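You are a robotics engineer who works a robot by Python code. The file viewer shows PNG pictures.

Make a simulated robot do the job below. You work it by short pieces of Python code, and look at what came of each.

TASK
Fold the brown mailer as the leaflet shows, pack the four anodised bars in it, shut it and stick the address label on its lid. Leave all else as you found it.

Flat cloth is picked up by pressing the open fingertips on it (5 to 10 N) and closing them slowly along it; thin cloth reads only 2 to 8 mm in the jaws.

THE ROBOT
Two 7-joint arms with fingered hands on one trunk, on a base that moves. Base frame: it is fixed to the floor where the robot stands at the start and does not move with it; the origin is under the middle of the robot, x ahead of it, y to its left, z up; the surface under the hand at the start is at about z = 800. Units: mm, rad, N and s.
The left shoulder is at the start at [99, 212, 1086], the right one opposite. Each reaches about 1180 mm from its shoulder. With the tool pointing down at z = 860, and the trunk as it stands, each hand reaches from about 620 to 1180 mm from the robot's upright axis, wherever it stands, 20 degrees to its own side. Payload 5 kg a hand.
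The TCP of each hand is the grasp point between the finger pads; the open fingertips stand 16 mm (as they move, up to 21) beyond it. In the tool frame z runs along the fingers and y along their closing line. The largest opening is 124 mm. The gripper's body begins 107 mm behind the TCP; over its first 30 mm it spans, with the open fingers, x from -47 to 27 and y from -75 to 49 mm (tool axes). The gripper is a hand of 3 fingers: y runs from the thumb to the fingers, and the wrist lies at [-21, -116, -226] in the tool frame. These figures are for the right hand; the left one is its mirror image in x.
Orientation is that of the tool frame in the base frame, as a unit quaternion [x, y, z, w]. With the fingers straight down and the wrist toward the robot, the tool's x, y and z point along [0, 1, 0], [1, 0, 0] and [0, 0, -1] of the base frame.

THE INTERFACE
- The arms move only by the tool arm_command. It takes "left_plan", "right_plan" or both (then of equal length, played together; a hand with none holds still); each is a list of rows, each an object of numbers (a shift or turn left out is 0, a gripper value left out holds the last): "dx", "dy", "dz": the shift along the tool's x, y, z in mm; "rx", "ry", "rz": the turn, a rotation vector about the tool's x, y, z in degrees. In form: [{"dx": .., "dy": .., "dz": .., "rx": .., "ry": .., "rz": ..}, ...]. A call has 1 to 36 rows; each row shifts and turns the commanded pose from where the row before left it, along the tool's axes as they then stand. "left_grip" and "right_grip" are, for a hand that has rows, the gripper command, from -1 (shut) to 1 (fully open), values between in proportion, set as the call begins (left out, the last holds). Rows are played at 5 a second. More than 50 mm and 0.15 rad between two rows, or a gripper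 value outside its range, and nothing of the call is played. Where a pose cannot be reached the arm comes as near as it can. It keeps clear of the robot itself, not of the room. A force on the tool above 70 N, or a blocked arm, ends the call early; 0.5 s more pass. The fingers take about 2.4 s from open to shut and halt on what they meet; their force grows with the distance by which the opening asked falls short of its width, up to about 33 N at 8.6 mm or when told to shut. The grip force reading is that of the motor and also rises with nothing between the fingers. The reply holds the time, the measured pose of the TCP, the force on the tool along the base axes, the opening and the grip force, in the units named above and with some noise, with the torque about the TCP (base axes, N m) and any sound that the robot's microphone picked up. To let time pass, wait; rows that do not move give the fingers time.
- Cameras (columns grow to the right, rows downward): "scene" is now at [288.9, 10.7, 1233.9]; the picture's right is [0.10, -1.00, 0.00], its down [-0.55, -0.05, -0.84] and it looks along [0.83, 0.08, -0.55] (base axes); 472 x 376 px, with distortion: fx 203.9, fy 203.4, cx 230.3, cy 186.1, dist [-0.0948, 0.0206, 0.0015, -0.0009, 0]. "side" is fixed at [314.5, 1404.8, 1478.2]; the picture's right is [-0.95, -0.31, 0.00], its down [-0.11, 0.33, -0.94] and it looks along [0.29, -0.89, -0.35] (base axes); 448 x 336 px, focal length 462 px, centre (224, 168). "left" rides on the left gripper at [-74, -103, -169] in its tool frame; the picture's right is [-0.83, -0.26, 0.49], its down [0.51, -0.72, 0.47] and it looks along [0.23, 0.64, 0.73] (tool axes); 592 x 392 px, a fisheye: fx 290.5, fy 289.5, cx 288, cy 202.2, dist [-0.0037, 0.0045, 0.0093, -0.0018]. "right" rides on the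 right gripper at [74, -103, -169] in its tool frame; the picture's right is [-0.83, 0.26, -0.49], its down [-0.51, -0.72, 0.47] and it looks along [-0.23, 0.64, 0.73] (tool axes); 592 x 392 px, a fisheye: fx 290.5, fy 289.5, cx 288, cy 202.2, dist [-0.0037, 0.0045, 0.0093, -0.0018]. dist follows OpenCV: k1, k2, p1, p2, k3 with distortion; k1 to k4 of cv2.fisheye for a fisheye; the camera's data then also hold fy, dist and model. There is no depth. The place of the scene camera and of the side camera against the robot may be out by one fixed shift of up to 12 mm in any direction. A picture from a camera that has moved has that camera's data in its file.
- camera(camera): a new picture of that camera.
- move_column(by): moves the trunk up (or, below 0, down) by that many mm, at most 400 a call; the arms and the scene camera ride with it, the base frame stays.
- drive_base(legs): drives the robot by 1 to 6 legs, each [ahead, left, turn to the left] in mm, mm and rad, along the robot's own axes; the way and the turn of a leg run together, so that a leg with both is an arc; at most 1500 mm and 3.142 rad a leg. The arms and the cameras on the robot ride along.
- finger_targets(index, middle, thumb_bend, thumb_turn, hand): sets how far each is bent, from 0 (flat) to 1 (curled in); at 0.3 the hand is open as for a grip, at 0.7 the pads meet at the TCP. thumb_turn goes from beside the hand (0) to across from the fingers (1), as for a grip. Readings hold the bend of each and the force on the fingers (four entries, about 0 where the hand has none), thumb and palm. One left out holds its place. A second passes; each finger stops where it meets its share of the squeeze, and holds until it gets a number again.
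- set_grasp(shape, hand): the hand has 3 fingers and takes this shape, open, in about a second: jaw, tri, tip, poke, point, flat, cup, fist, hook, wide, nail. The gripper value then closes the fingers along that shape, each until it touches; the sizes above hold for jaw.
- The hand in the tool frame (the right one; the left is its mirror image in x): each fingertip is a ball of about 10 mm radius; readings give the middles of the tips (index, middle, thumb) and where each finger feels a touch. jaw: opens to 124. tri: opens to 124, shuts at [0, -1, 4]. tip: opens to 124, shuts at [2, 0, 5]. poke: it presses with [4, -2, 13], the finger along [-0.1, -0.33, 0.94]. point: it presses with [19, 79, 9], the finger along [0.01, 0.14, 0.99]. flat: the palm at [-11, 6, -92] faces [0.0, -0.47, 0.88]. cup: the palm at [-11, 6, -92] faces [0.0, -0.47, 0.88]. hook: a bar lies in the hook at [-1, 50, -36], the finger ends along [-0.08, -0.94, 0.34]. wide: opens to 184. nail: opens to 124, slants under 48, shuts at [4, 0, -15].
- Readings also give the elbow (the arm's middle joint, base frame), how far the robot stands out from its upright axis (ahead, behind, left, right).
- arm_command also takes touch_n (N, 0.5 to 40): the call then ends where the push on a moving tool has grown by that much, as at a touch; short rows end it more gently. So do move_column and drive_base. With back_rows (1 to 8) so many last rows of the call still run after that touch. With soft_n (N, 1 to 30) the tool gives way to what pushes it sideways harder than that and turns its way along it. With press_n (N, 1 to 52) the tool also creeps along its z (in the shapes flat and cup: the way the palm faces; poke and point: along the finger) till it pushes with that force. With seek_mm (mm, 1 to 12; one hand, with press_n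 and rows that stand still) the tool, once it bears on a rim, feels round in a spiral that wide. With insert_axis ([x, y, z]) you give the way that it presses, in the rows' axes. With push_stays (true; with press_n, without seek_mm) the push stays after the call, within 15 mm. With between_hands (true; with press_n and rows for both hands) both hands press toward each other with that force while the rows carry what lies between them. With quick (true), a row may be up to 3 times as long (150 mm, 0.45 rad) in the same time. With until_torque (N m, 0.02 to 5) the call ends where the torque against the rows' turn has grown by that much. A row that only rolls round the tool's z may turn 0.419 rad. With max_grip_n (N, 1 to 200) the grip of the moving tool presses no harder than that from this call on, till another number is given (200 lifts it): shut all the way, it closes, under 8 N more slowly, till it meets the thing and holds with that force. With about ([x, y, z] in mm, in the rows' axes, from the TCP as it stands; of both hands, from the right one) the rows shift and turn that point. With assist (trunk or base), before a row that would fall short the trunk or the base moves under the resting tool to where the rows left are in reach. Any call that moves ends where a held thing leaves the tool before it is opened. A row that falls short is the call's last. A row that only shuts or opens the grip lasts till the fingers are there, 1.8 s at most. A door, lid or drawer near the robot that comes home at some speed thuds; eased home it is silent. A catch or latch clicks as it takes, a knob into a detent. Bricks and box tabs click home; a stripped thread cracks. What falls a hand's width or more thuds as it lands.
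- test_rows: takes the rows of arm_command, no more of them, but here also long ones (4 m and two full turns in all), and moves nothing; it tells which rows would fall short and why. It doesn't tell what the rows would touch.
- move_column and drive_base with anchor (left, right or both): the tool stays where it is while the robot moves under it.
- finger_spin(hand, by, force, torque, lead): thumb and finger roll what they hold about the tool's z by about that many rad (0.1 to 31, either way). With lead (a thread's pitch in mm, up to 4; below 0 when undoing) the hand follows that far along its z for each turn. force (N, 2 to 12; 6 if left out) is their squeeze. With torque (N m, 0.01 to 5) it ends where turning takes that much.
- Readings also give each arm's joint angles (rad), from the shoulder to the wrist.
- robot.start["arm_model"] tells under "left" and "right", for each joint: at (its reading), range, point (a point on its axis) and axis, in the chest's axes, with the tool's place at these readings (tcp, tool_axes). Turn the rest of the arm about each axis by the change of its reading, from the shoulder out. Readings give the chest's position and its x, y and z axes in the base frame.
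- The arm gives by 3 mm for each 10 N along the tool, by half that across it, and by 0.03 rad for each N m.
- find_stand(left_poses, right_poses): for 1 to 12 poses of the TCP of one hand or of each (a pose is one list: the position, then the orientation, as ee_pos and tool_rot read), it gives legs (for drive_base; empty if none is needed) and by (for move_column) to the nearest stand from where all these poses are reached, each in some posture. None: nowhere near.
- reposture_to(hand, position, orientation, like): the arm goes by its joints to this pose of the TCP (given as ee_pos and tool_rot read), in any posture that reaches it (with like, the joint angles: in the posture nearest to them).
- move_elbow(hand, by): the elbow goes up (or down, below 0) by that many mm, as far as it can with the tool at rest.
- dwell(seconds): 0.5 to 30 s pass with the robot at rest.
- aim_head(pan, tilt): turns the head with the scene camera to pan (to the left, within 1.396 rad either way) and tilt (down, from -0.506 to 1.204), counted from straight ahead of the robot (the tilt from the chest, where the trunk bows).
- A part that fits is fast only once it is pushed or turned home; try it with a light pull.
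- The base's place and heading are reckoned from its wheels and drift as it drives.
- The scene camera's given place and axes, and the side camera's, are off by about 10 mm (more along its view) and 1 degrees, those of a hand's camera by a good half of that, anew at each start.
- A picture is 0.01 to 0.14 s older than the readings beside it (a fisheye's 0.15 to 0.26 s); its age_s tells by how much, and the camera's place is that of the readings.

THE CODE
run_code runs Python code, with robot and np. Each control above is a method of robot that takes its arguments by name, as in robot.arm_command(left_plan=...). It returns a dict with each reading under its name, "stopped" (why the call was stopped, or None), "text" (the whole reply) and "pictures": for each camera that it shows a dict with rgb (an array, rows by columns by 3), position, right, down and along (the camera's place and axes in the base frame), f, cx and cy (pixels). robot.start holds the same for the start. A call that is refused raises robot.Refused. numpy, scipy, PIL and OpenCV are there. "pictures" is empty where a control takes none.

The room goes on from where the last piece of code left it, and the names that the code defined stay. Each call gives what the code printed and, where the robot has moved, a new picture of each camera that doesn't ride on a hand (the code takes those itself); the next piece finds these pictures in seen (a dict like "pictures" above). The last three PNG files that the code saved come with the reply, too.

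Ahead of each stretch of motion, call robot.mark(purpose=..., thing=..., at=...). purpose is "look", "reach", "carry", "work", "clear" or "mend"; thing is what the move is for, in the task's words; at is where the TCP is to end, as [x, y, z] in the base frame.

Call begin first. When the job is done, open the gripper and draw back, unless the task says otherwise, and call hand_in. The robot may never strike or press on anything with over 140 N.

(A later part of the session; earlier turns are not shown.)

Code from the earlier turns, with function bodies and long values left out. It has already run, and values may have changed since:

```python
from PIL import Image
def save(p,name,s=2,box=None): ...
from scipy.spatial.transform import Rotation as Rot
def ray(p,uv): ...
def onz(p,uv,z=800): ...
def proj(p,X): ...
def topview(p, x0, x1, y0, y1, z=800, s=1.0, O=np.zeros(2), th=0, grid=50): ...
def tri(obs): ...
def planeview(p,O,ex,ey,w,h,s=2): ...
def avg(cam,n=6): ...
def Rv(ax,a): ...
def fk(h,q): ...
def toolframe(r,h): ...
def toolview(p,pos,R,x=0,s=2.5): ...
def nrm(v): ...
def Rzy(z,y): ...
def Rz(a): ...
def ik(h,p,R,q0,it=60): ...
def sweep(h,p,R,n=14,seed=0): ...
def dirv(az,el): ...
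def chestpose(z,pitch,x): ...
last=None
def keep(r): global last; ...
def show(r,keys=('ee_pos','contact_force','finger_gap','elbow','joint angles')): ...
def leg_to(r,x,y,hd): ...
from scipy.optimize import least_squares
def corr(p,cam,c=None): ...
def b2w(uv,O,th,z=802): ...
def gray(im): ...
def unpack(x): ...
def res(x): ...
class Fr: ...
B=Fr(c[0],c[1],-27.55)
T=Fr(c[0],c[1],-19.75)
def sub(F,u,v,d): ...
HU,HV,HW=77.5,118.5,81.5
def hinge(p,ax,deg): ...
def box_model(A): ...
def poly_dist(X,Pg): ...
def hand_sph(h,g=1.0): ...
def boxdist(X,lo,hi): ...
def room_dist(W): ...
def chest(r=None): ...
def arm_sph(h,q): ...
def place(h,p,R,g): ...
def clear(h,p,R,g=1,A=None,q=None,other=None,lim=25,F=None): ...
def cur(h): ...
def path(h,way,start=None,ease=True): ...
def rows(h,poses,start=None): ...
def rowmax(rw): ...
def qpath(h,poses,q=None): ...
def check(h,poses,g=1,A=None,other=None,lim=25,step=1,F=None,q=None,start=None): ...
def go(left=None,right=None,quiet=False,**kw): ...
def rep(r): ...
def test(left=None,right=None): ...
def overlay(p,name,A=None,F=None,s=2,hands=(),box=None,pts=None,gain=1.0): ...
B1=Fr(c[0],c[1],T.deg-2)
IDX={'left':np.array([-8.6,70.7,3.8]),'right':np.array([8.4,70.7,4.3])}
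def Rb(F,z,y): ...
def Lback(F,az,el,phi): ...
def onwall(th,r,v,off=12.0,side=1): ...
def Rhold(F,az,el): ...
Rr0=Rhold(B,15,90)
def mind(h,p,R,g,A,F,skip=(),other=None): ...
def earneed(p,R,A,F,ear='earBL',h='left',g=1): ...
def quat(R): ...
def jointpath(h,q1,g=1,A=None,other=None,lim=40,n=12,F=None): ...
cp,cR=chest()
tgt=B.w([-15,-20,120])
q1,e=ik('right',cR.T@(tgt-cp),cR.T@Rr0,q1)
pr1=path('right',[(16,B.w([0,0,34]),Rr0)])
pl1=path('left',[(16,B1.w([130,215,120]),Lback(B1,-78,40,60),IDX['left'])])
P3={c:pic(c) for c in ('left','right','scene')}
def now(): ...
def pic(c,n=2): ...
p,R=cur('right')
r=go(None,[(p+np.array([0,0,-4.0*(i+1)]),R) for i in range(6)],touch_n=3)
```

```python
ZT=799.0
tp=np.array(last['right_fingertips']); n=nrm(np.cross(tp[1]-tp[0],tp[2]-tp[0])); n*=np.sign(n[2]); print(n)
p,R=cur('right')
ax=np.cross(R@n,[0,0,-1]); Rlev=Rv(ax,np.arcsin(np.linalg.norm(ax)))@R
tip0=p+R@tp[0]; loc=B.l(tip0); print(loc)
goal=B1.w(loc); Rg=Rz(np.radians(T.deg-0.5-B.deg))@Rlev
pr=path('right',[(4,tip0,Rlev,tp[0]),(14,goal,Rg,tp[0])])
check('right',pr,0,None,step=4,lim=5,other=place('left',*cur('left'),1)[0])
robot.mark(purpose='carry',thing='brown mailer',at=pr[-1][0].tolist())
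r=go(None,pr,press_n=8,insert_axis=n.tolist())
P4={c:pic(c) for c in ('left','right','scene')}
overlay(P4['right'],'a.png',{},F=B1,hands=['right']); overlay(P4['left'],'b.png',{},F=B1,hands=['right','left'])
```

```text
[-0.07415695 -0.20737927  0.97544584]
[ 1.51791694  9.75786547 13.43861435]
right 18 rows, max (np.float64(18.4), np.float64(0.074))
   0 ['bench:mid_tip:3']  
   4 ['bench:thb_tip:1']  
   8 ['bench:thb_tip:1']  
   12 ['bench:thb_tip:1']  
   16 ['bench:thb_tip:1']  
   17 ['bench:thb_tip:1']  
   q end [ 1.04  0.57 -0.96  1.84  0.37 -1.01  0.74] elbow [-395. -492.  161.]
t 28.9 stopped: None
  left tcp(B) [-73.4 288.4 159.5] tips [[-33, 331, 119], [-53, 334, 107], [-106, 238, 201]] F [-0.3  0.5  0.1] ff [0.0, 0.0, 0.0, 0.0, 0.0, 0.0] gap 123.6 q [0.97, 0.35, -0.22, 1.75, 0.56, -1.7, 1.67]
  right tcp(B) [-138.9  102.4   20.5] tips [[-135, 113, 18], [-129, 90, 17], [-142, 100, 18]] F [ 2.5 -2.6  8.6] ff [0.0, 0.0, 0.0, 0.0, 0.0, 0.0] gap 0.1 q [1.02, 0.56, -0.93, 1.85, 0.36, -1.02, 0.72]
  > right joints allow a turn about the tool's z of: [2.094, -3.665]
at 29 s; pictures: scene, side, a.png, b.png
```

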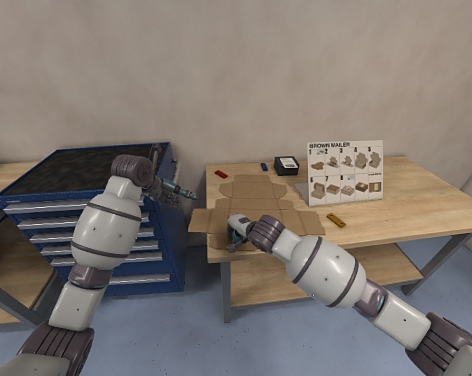

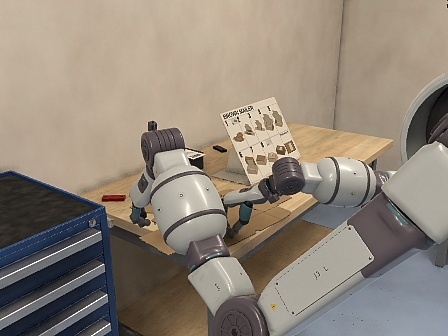

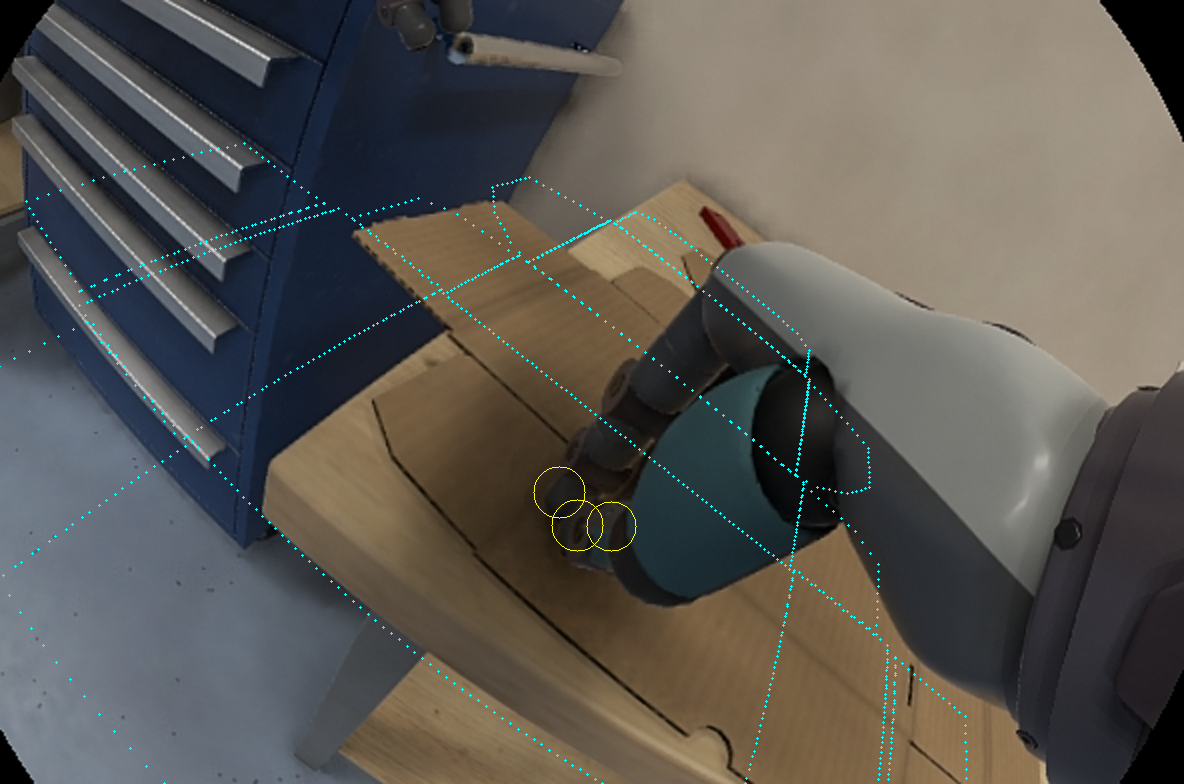

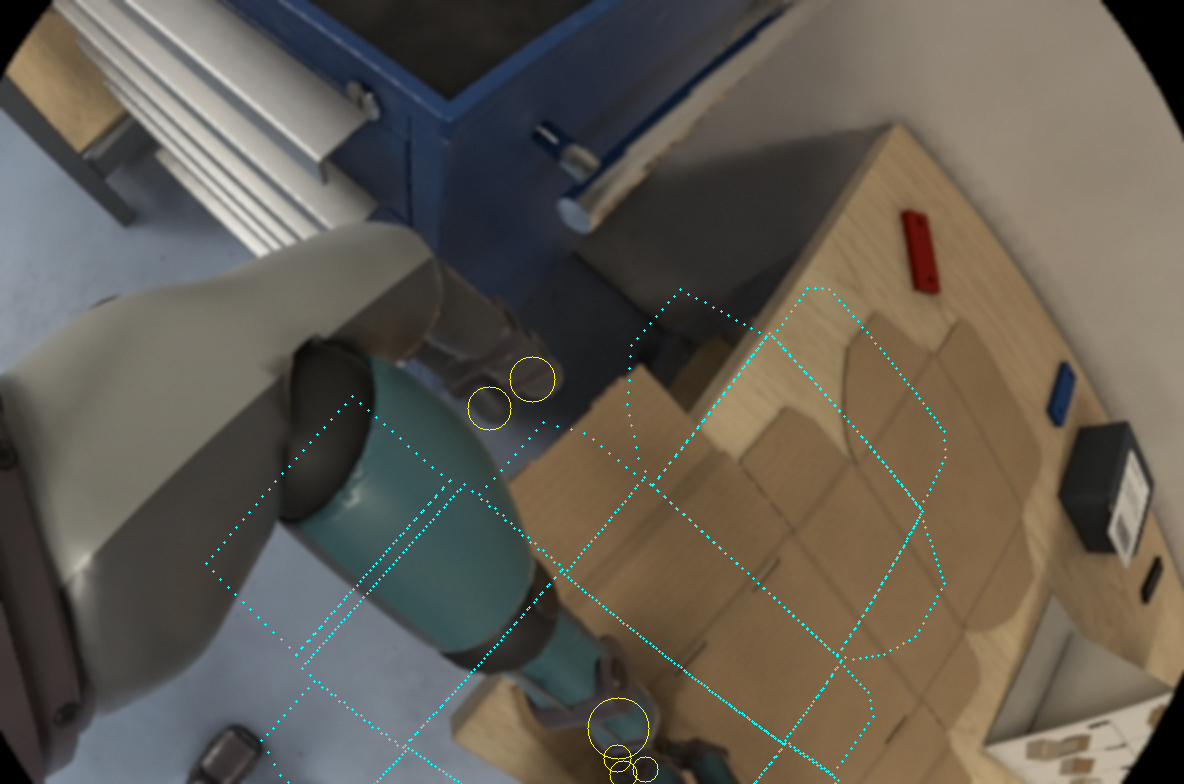

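```python
def box_tf(A):
    g=lambda k:A.get(k,0); zc=1.5; M={'floor':np.eye(4)}
    M['front']=hinge([-HU,0,zc],[0,1,0],g('front')); M['back']=hinge([HU,0,zc],[0,-1,0],g('back'))
    M['lid']=M['back']@hinge([159,0,zc],[0,-1,0],g('lid')); M['tuck']=M['lid']@hinge([307,0,zc],[0,-1,0],g('tuck'))
    for s,n in ((1,'L'),(-1,'R')):
        M['earF'+n]=M['front']@hinge([0,s*115.5,zc],[s,0,0],g('earF'+n)); M['earB'+n]=M['back']@hinge([0,s*115.5,zc],[s,0,0],g('earB'+n))
        M['dust'+n]=M['lid']@hinge([0,s*108,zc],[s,0,0],g('dust'+n)); M['out'+n]=hinge([0,s*HV,zc],[s,0,0],g('out'+n))
        M['strip'+n]=M['out'+n]@hinge([0,s*200,zc],[s,0,0],g('in'+n)/2); M['in'+n]=M['strip'+n]@hinge([0,s*208,zc],[s,0,0],g('in'+n)/2)
    return M
def bp(A,panel,u,v,off=0.0):
    "point on a panel, in flat coordinates; off>0 is out from the inner face, off<0 from the outer"
    return (box_tf(A)[panel]@np.array([u,v,1.5+off,1]))[:3]
def fit(obs,A,F,free,pose=True,verbose=True):
    "obs: (picture, panel, u, v, pixel)"
    def un(x): 
        A2=dict(A); A2.update(zip(free,x[3:])); return A2,(Fr(*x[:3]) if pose else F)
    def f(x):
        A2,F2=un(x); e=[proj(p,F2.w(bp(A2,pn,u,v)))[0]-np.array(px) for p,pn,u,v,px in obs]
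        return np.r_[np.ravel(e),(x-x0)*0.01]
    x0=np.r_[F.x,F.y,F.deg,[A.get(k,0) for k in free]].astype(float)
    s=least_squares(f,x0,loss='soft_l1'); A2,F2=un(s.x)
    if verbose: print(F2,'in T',np.round(T.l(F2.o)[:2],1),round(F2.deg-T.deg,1),{k:round(A2[k],1) for k in free},'res',np.round(np.linalg.norm(s.fun[:2*len(obs)].reshape(-1,2),axis=1),1))
    return A2,F2
q=P4['left']; q2=P4['right']
ob=[(q,'inL',71.5,287,np.array([640,364])/2),(q,'floor',77.5,118.5,np.array([793,531])/2),(q,'lid',307,108,np.array([931,357])/2),(q,'lid',159,108,np.array([853,464])/2),(q,'dustL',278,180,np.array([874,313])/2),(q,'lid',307,-108,np.array([1023,514])/2),(q,'floor',77.5,-118.5,np.array([917,700])/2),
    (q2,'inL',-71.5,287,np.array([354,233])/2),(q2,'front',-159,115.5,np.array([475,549])/2),(q2,'front',-159,0,np.array([709,752])/2)]
_,Bn=fit(ob,{},B,[])
overlay(q,'b.png',{},F=Bn,s=2.5); overlay(q2,'a.png',{},F=Bn,s=2.5,hands=['left'])
```

```text
Fr(747.5,70.5,-27.42) in T [ 167.1 -213.9] -7.7 {} res [0.5 1.5 1.6 2.3 2.  0.7 1.7 2.1 1.3 1.5]
at 29 s; pictures: b.png, a.png
```

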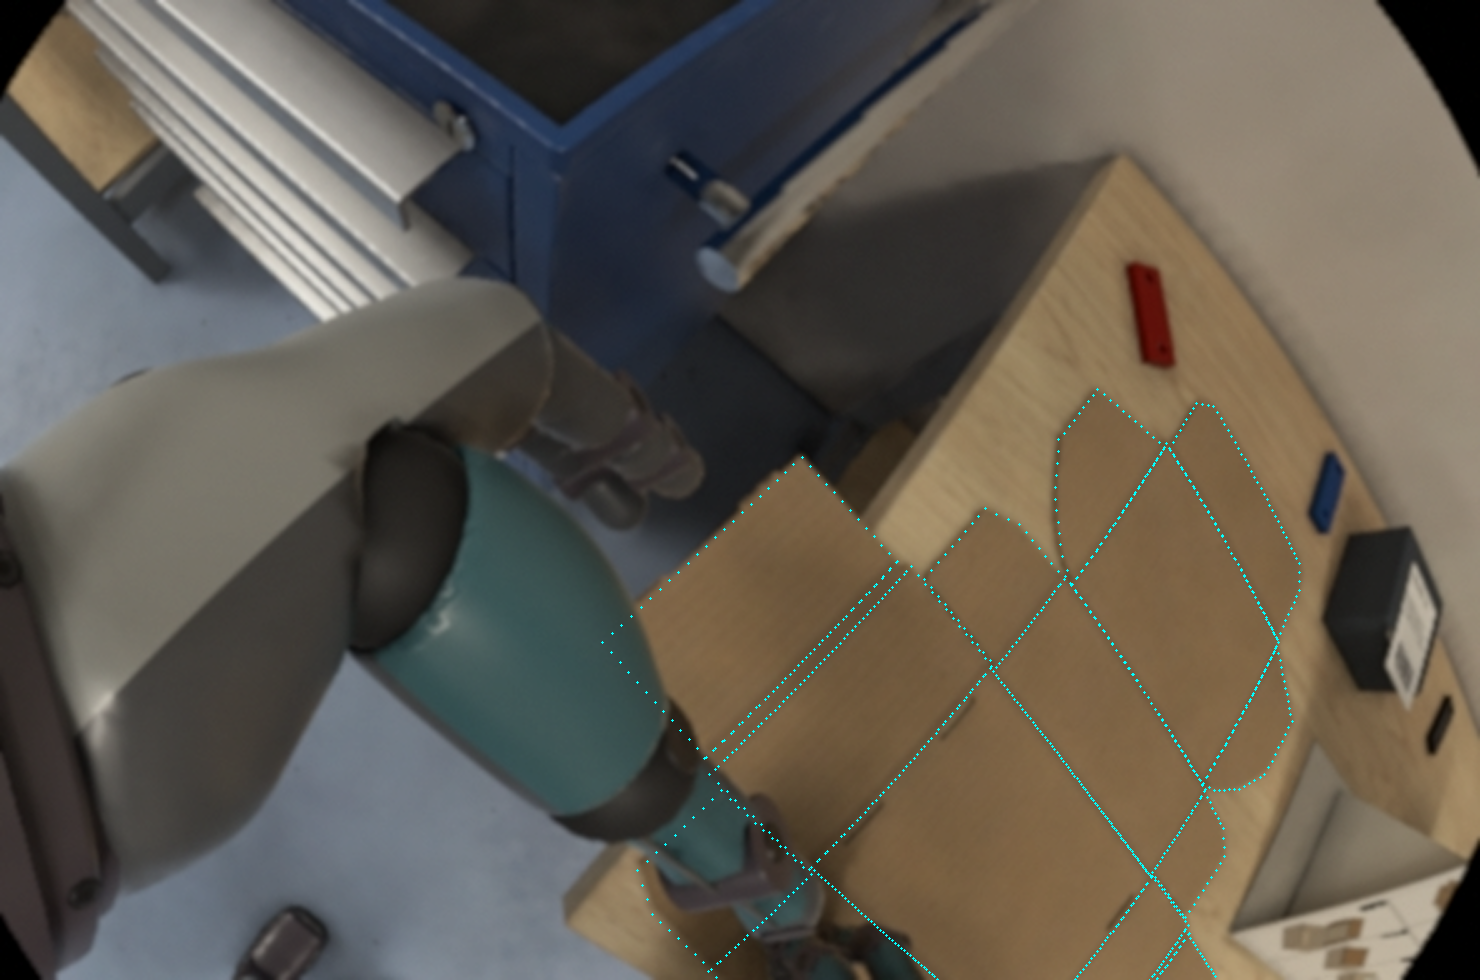

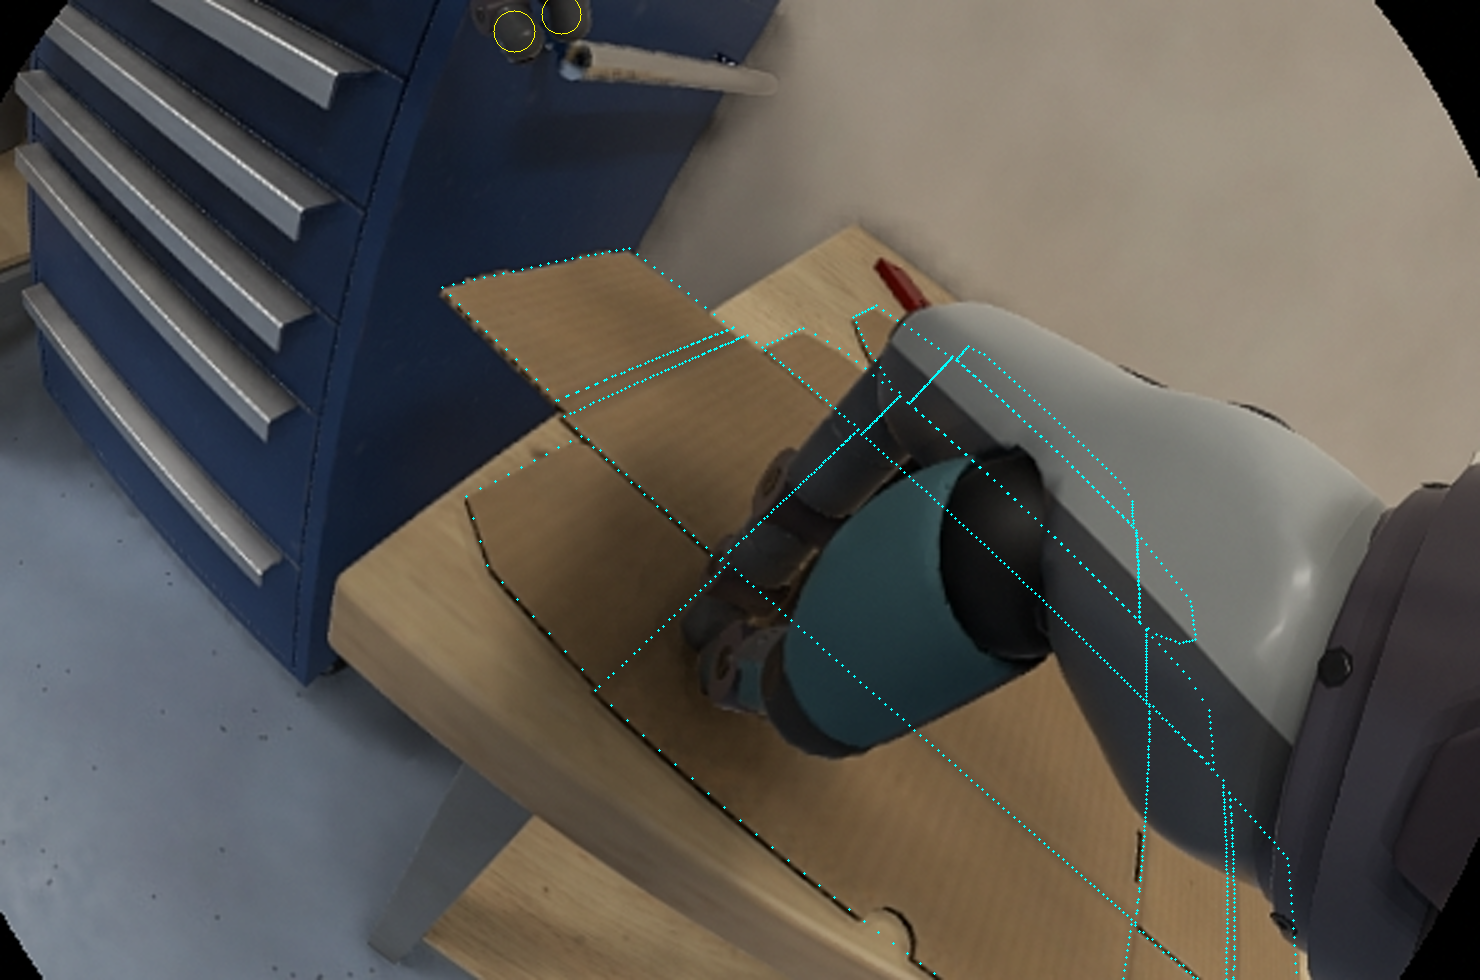

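```python
B=Bn
def Rpinch(F,az,el): return Rb(F,dirv(az,-el),[0,0,-1])
Rp=Rpinch(B,-55,4); G=B.w([-35,263,1.5])
pl=path('left',[(9,G-Rp[:,2]*62+[0,0,12],Rp),(6,G,Rp)])
gs=np.interp(np.arange(15),[0,7],[1,0.38])
qq=check('left',pl,gs,{},lim=15)
Rt=Rhold(B1,20,52); THB=np.array([-1,-5.8,2.2])
p,R=cur('right')
pr=path('right',[(3,p+R@THB+[0,0,18],R,THB),(12,B1.w([2,-2,38]),Rt,THB)])
check('right',pr,0,{},lim=8,other=place('left',*pl[-1],0.4)[0])
test(pl,pr)
# the pull
def carry(h,Fa,Fb,n,start=None,lift=0):
    p0,R0=start or cur(h); loc=Fa.l(p0); out=[]; Fs=[]
    for i in range(1,n+1):
        s=0.5-0.5*np.cos(np.pi*i/n); F=Fr(Fa.x+(Fb.x-Fa.x)*s,Fa.y+(Fb.y-Fa.y)*s,Fa.deg+(Fb.deg-Fa.deg)*s)
        out.append((F.w(loc),F.R@Fa.R.T@R0))
    return out
check('left',carry('left',B,B1,12,start=pl[-1]),0,None,q=qq,start=pl[-1])
```

```text
left 15 rows, max (np.float64(23.0), np.float64(0.174))
   5 ['inL:mid_tip:13']  
   6 ['inL:mid_tip:8']  
   7 ['inL:mid_tip:9']  
   8 ['inL:mid_tip:14']  
   9 ['inL:mid_tip:14']  
   10 ['inL:mid_tip:14']  
   q end [ 0.78  0.06  0.16  1.44  0.77 -1.45  2.03] elbow [-386.  202.   55.]
right 15 rows, max (np.float64(8.5), np.float64(0.056))
   0 ['front:thb_tip:6']  
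   q end [ 0.79  0.56 -0.82  1.9  -0.16 -0.63  0.85] elbow [-480. -482.  106.]
test: every row is in reach
left fingertips at the last pose, as now bent (base frame): [[848.0, 322.0, 729.0], [823.0, 317.0, 729.0], [840.0, 312.0, 872.0]]
right fingertips at the last pose, as now bent (base frame): [[695.0, 227.0, 837.0], [691.0, 202.0, 836.0], [685.0, 216.0, 833.0]]
left 12 rows, max (np.float64(23.2), np.float64(0.013))
   0 ['cart:cam:23']  
   q end [ 0.48  0.11  0.33  1.81  0.87 -1.54  2.07] elbow [-523.  245.   15.]
at 29 s; pictures: scene, side
```

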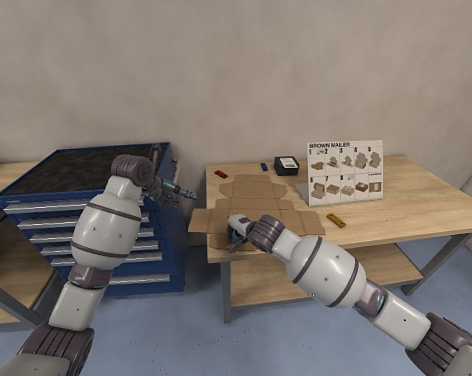

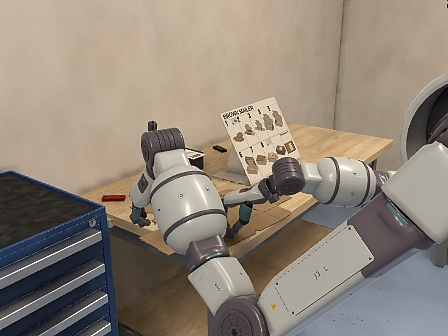

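```python
pl=path('left',[(11,G-Rp[:,2]*72+[0,0,6],Rp),(6,G,Rp)])
print(rowmax(rows('left',pl)))
robot.mark(purpose='reach',thing='brown mailer (left side flap)',at=G.tolist())
r=go(pl,pr,left_grip=-0.25)
q=pic('left'); q2=pic('right')
overlay(q,'a.png',{},hands=['left']); overlay(q2,'b.png',{},hands=['left'])
```

```text
(np.float64(20.0), np.float64(0.143))
t 32.8 stopped: None
  left tcp(B) [-32.9 261.9   0.9] tips [[-25, 265, -32], [-44, 251, -32], [-29, 256, 35]] F [ 0.1 -0.2  0.2] ff [0.1, 0.1, 0.0, 0.0, 0.0, 0.0] gap 46.5 q [0.78, 0.24, -0.06, 1.44, 0.95, -1.31, 2.16]
  right tcp(B) [-120.6  103.8   38.2] tips [[-117, 115, 38], [-109, 92, 37], [-122, 102, 34]] F [-0.5 -0.4 -0.5] ff [0.1, 0.0, 0.1, 0.1, 0.1, 0.0] gap 0.1 q [0.8, 0.56, -0.83, 1.9, -0.15, -0.63, 0.85]
  > left joints allow a turn about the tool's z of: [3.665, -1.571]
  > right joints allow a turn about the tool's z of: [2.967, -5.236]
at 33 s; pictures: scene, side, a.png, b.png
```

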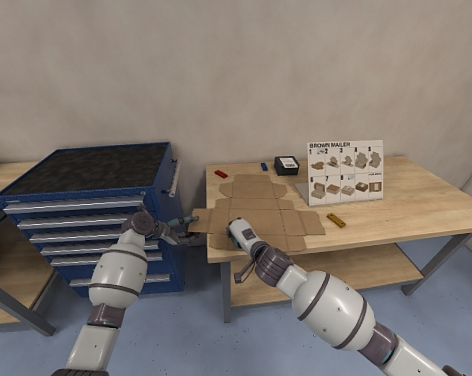

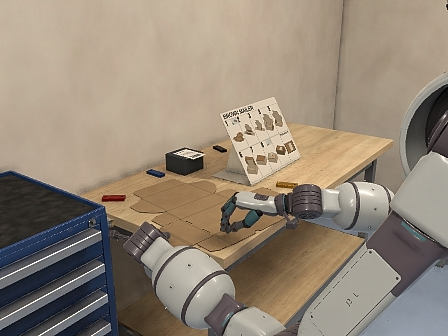

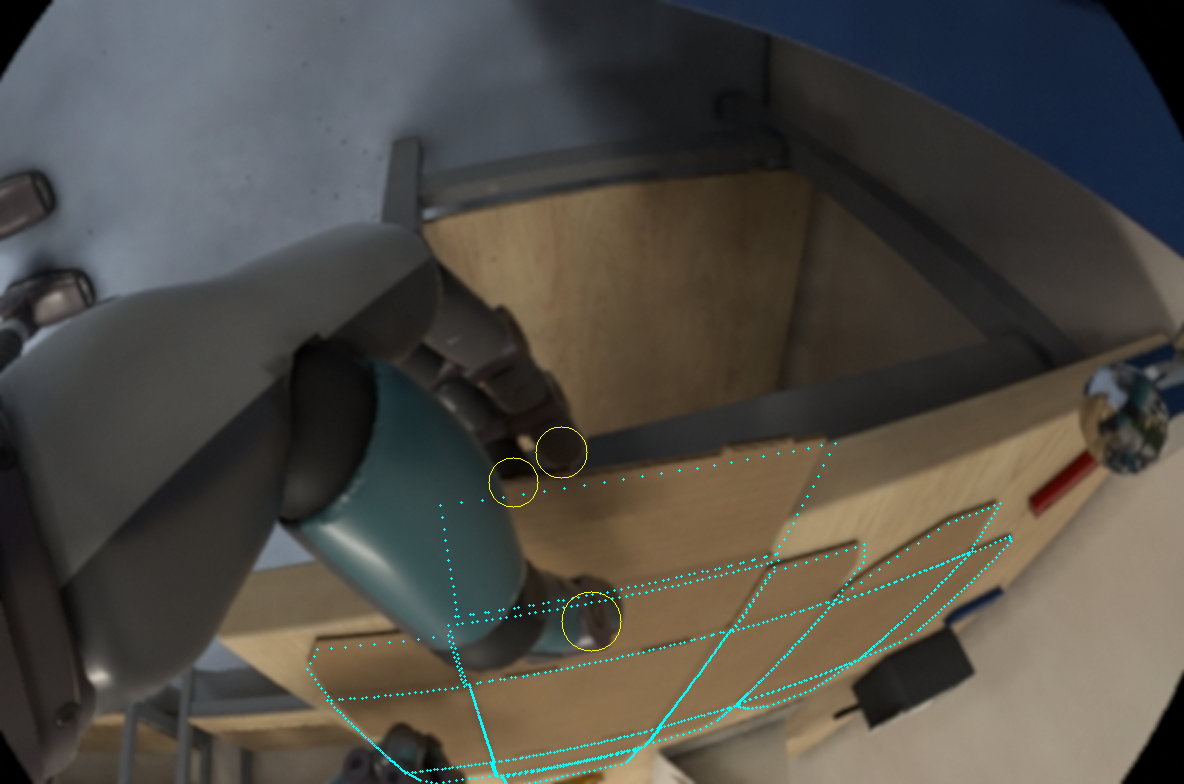

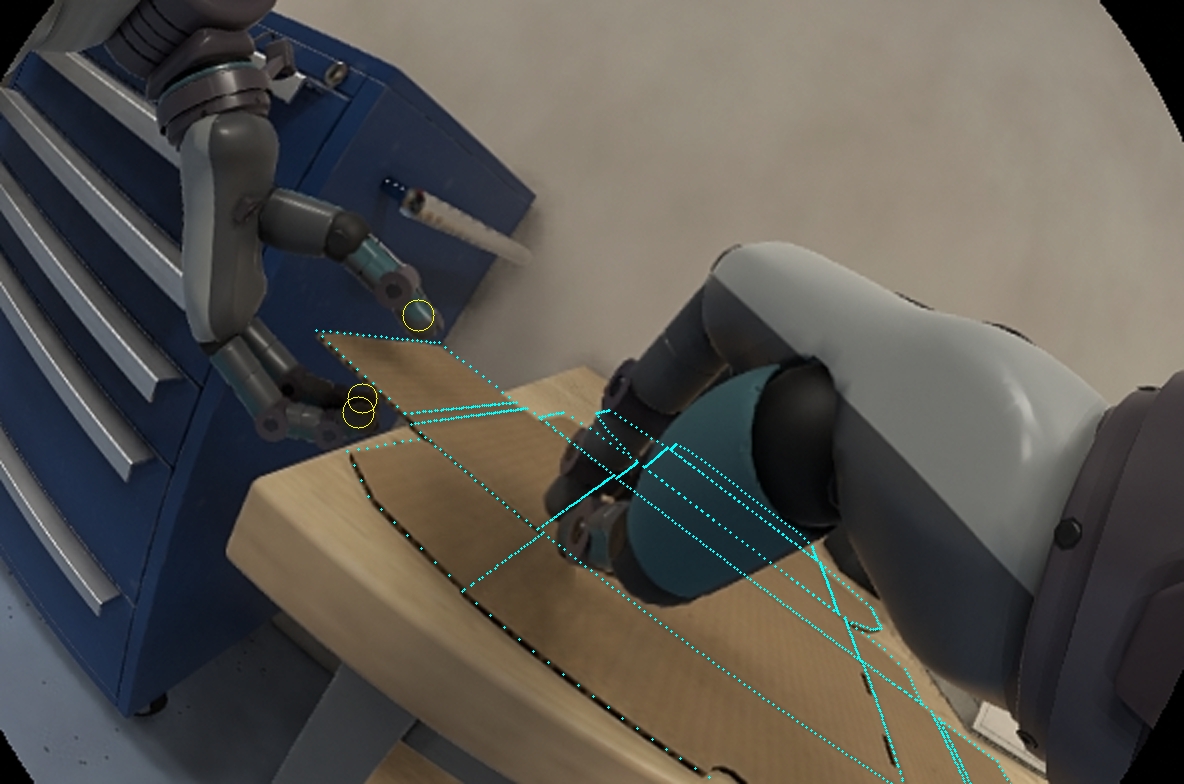

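```python
robot.mark(purpose='carry',thing='brown mailer',at=B1.w([-33,262,1]).tolist())
p,R=cur('left')
r=go([(p+[0,0,0.5],R)]*5,None,left_grip=-1,max_grip_n=15)
r=go(carry('left',B,B1,13),None)
B=B1
q=pic('left'); q2=pic('right')
overlay(q,'a.png',{},hands=['left']); overlay(q2,'b.png',{},hands=['left'])
```

```text
t 35.6 stopped: None
  left tcp(B) [-33.7 263.2   2.1] tips [[-25, 265, -5], [-43, 252, -7], [-32, 260, 12]] F [ 0.5 -0.3 -0.5] ff [7.1, 7.4, 0.0, 0.0, 14.4, 0.0] gap 0.0 q [0.78, 0.24, -0.06, 1.44, 0.95, -1.31, 2.16]
  right tcp(B) [-120.7  103.9   38.2] tips [[-117, 115, 38], [-109, 92, 37], [-122, 102, 34]] F [-0.6  0.8  0.8] ff [0.0, 0.0, 0.0, 0.0, 0.1, 0.0] gap 0.1 q [0.8, 0.56, -0.83, 1.9, -0.15, -0.63, 0.85]
  > left_mean force: [0.27, -0.21, 0.25]
  > left_touch: [[-7.6, 0.8, 2.1], [15.4, 0.5, 4.6], [0.4, -2.2, 4.0]]
  > right_mean force: [-0.2, 0.23, 0.28]
  > left joints allow a turn about the tool's z of: [3.665, -1.571]
t 38.6 stopped: None
  left tcp(B) [-185.8  359.     1.3] tips [[-178, 362, -6], [-195, 345, -7], [-184, 356, 11]] F [ 0.1 -0.3 -0.2] ff [7.5, 7.0, 0.0, 0.0, 14.1, 0.0] gap 0.0 q [0.42, 0.35, 0.13, 1.82, 1.03, -1.33, 2.22]
  right tcp(B) [-120.6  104.    38.1] tips [[-117, 115, 38], [-109, 92, 37], [-122, 102, 34]] F [-0.5 -0.1  0.7] ff [0.0, 0.1, 0.0, 0.0, 0.0, 0.0] gap 0.1 q [0.8, 0.56, -0.83, 1.9, -0.15, -0.62, 0.85]
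  > left_touch: [[-7.8, 1.3, 3.8], [16.3, 0.4, 5.1], [-0.5, -2.1, 4.2]]
  > left joints allow a turn about the tool's z of: [6.283, -1.222]
at 39 s; pictures: scene, side, a.png, b.png
```

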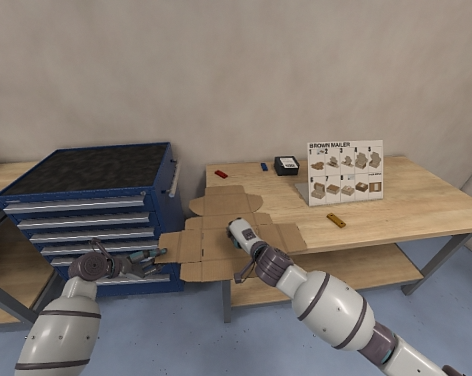

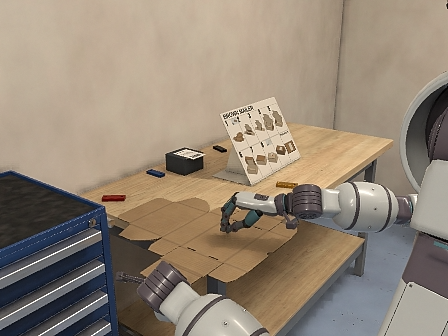

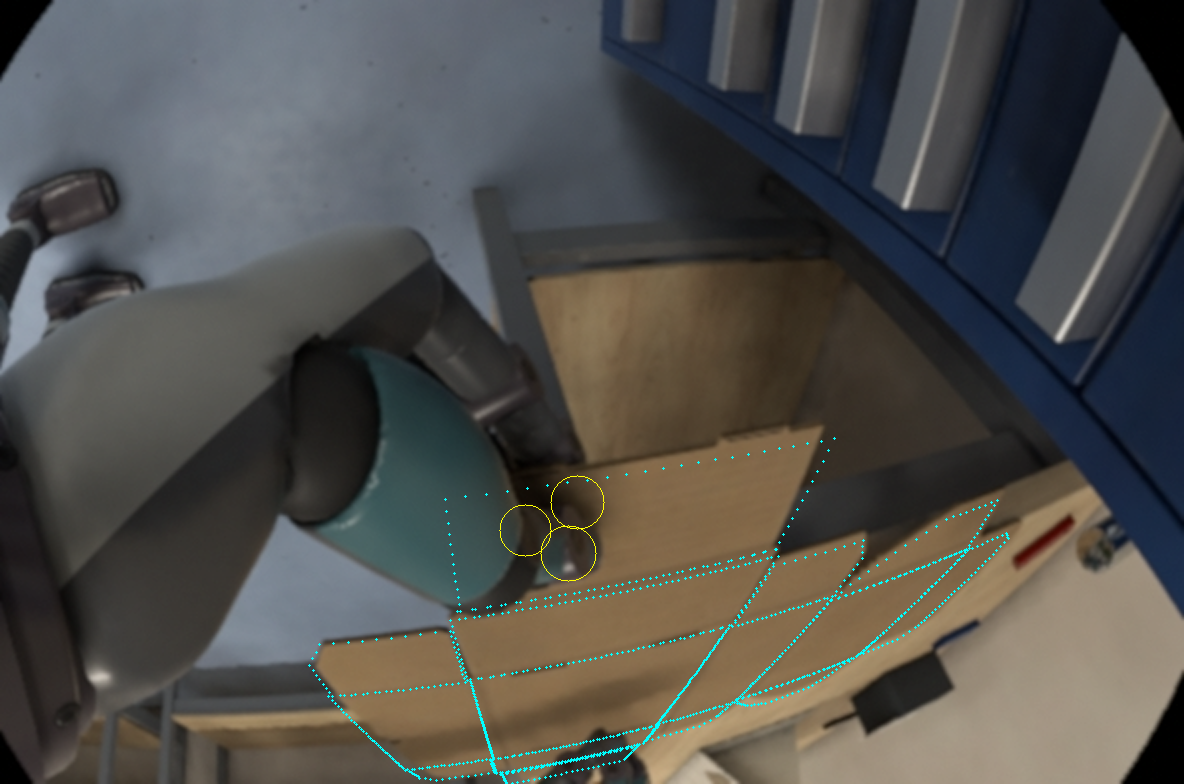

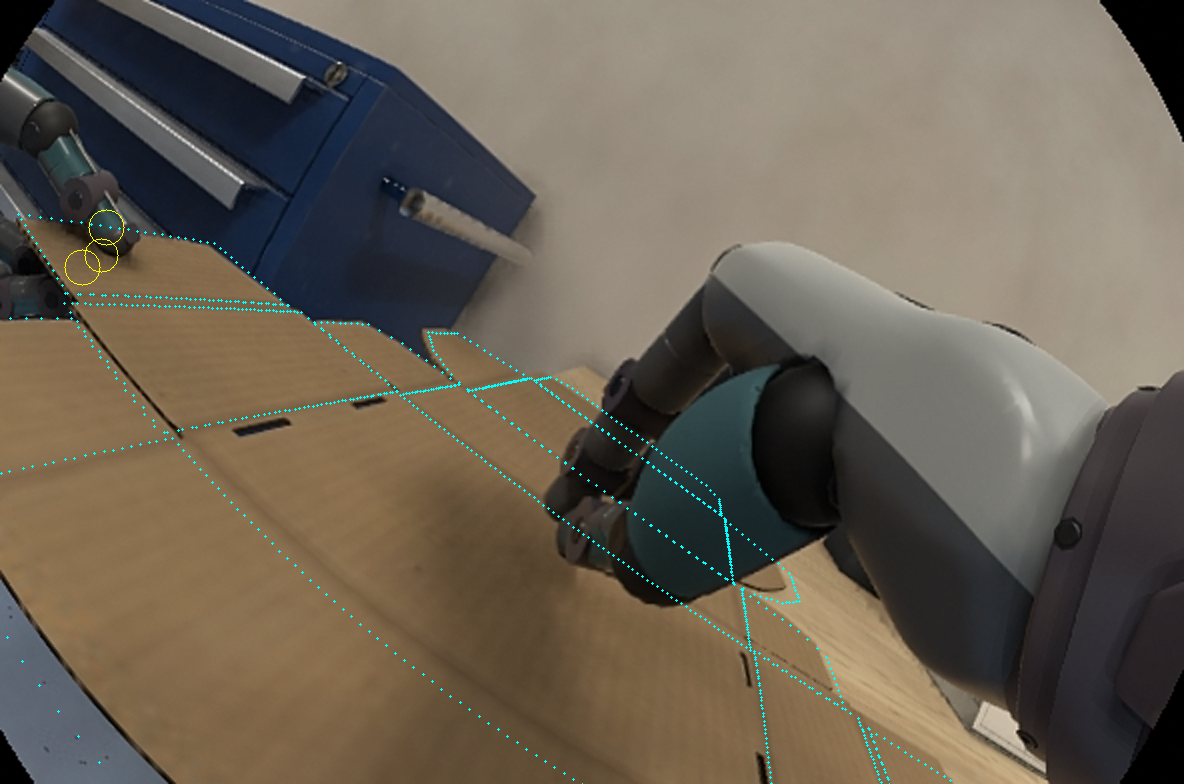

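```python
sc=pic('scene',4); sdp=pic('side',3)
ob=[(q2,'floor',-79,118.5,np.array([181,436])/2),(q2,'floor',-42,112,np.array([262,427])/2),(q2,'floor',42,112,np.array([369,402])/2),(q2,'floor',42,-112,np.array([746,670])/2),(q2,'floor',-42,-112,np.array([762,775])/2),(q2,'dustL',220,180,np.array([422,331])/2),(q2,'earBL',80.5,189,np.array([314,322])/2),
    (q,'earBL',141,189,np.array([864,533])/2),(q,'earFL',-141,189,np.array([321,640])/2),(q,'dustL',278,180,np.array([1000,497])/2)]
_,Bn=fit(ob,{},B,[])
overlay(q2,'a.png',{},F=Bn); overlay(sc,'b.png',{},F=Bn,s=6,box=(140,150,350,310))
Image.fromarray(topview(sc,-200,450,-450,250,z=ZT+2,s=1.6,O=T.o[:2],th=np.radians(T.deg),grid=50)).save('c.png')
```

```text
Fr(689.2,214.8,-20.02) in T [ 63.5 -97.7] -0.3 {} res [1.9 1.5 2.  0.3 5.8 1.8 1.3 2.  4.4 3.3]
at 39 s; pictures: a.png, b.png, c.png
```

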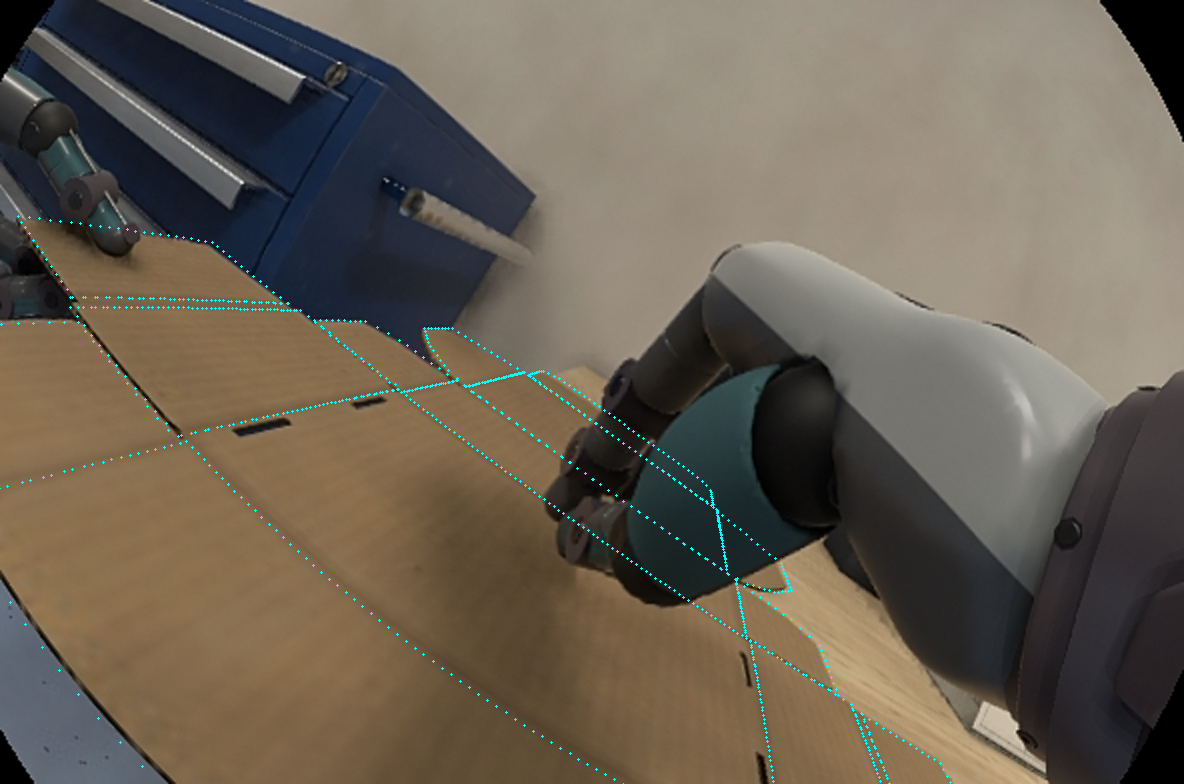

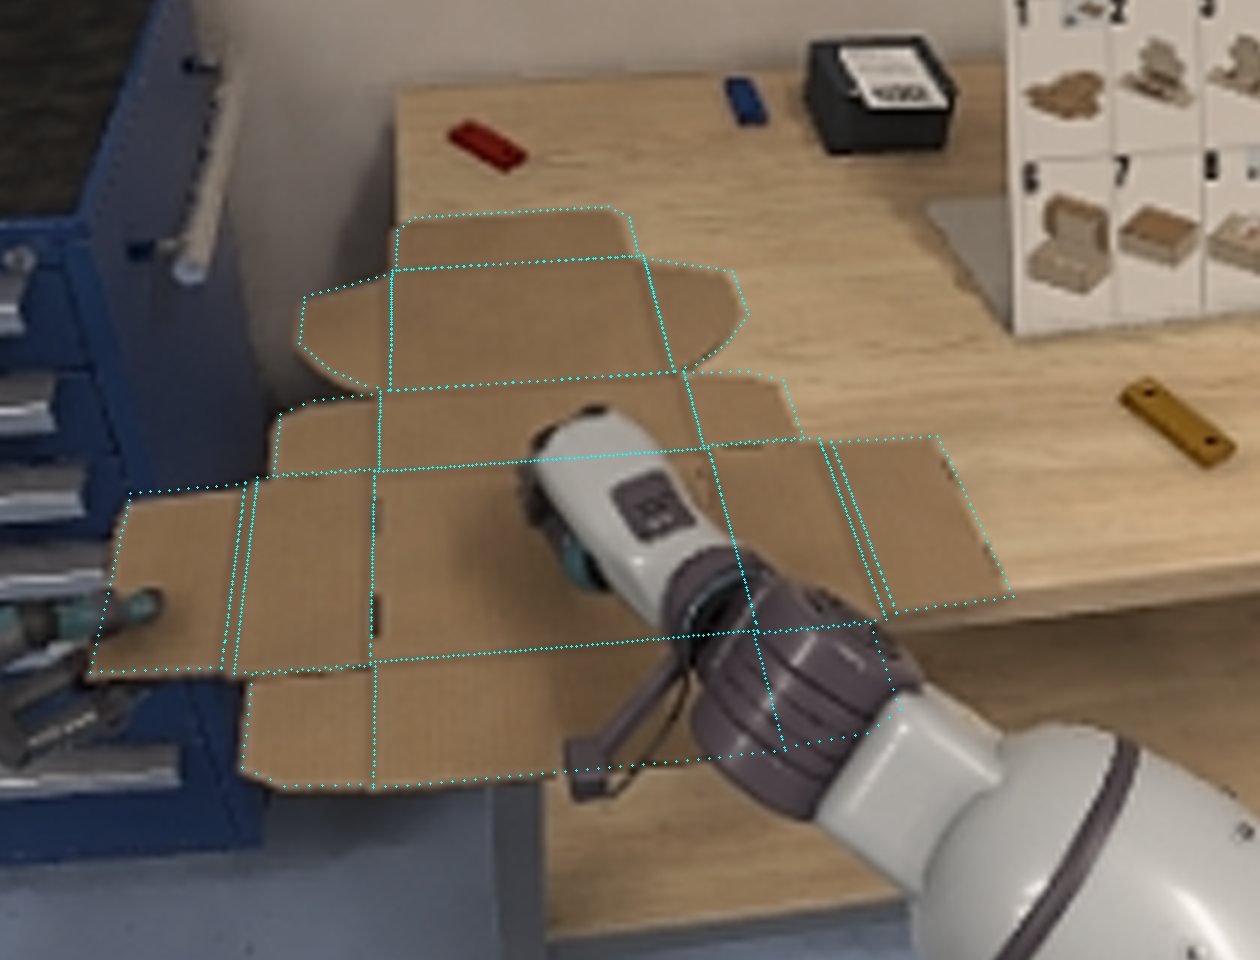

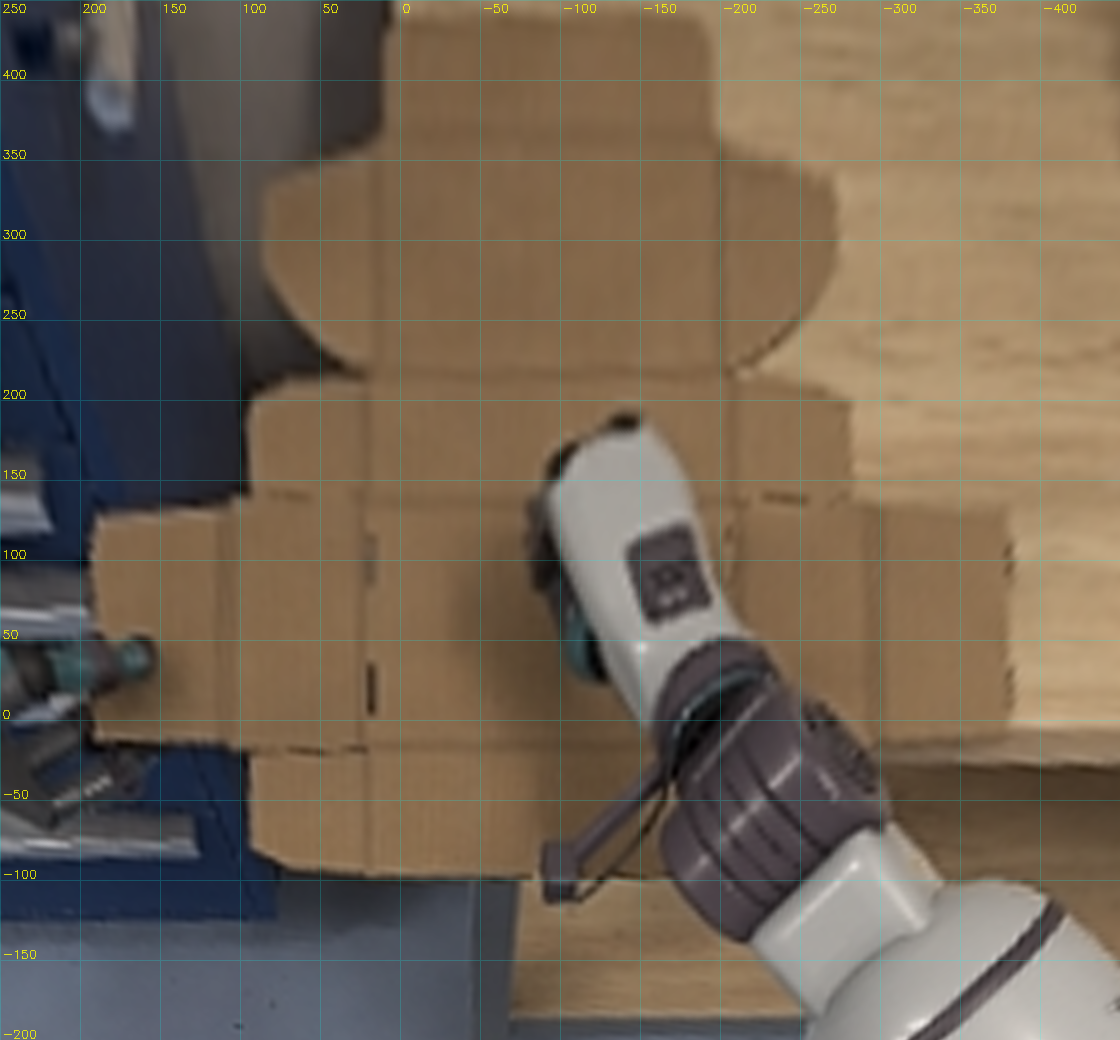

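```python
B=Fr(Bn.x,Bn.y,Bn.deg); c=T.w([62.5,-96.5,0]); B.x,B.y=c[0],c[1]
c=T.w([50.5,-95,0]); B2=Fr(c[0],c[1],T.deg-1.7)
pr=path('right',[(5,B2.w([6,-2,27]),None,THB)])
robot.mark(purpose='carry',thing='brown mailer',at=B2.w([-33,262,1]).tolist())
r=go(carry('left',B,B2,4),pr,quiet=True); B=B2
def down(h): return (cur(h)[1].T@np.array([0,0,-1.])).tolist()
robot.mark(purpose='work',thing='brown mailer (hold its floor down)',at=B.w([6,0,20]).tolist())
r=go(None,[cur('right')]*5,press_n=15,insert_axis=down('right'),push_stays=True)
```

```text
t 41.2 stopped: None
  left tcp(B) [-33.5 264.2   1. ] tips [[-25, 266, -6], [-43, 252, -8], [-32, 261, 11]] F [1.5 0.9 0.2] ff [7.5, 7.1, 0.0, 0.1, 14.5, 0.0] gap 0.0 q [0.42, 0.36, 0.13, 1.82, 1.05, -1.34, 2.21]
  right tcp(B) [ 6.4  0.3 20.1] tips [[12, 12, 20], [16, -13, 18], [5, -1, 18]] F [-2.6 -2.  14. ] ff [0.0, 0.1, 0.1, 0.0, 0.0, 0.1] gap 0.1 q [0.76, 0.55, -0.81, 1.87, -0.19, -0.58, 0.86]
  > left_mean force: [1.12, -0.09, -0.04]
  > left_touch: [[-7.9, 1.1, 3.7], [15.2, 0.5, 5.3], [-0.1, -2.6, 4.0]]
  > right_mean force: [-1.0, -0.12, 5.6]
  > right_still pressing with: 15
  > right joints allow a turn about the tool's z of: [3.142, -5.236]
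at 41 s; pictures: scene, side
```

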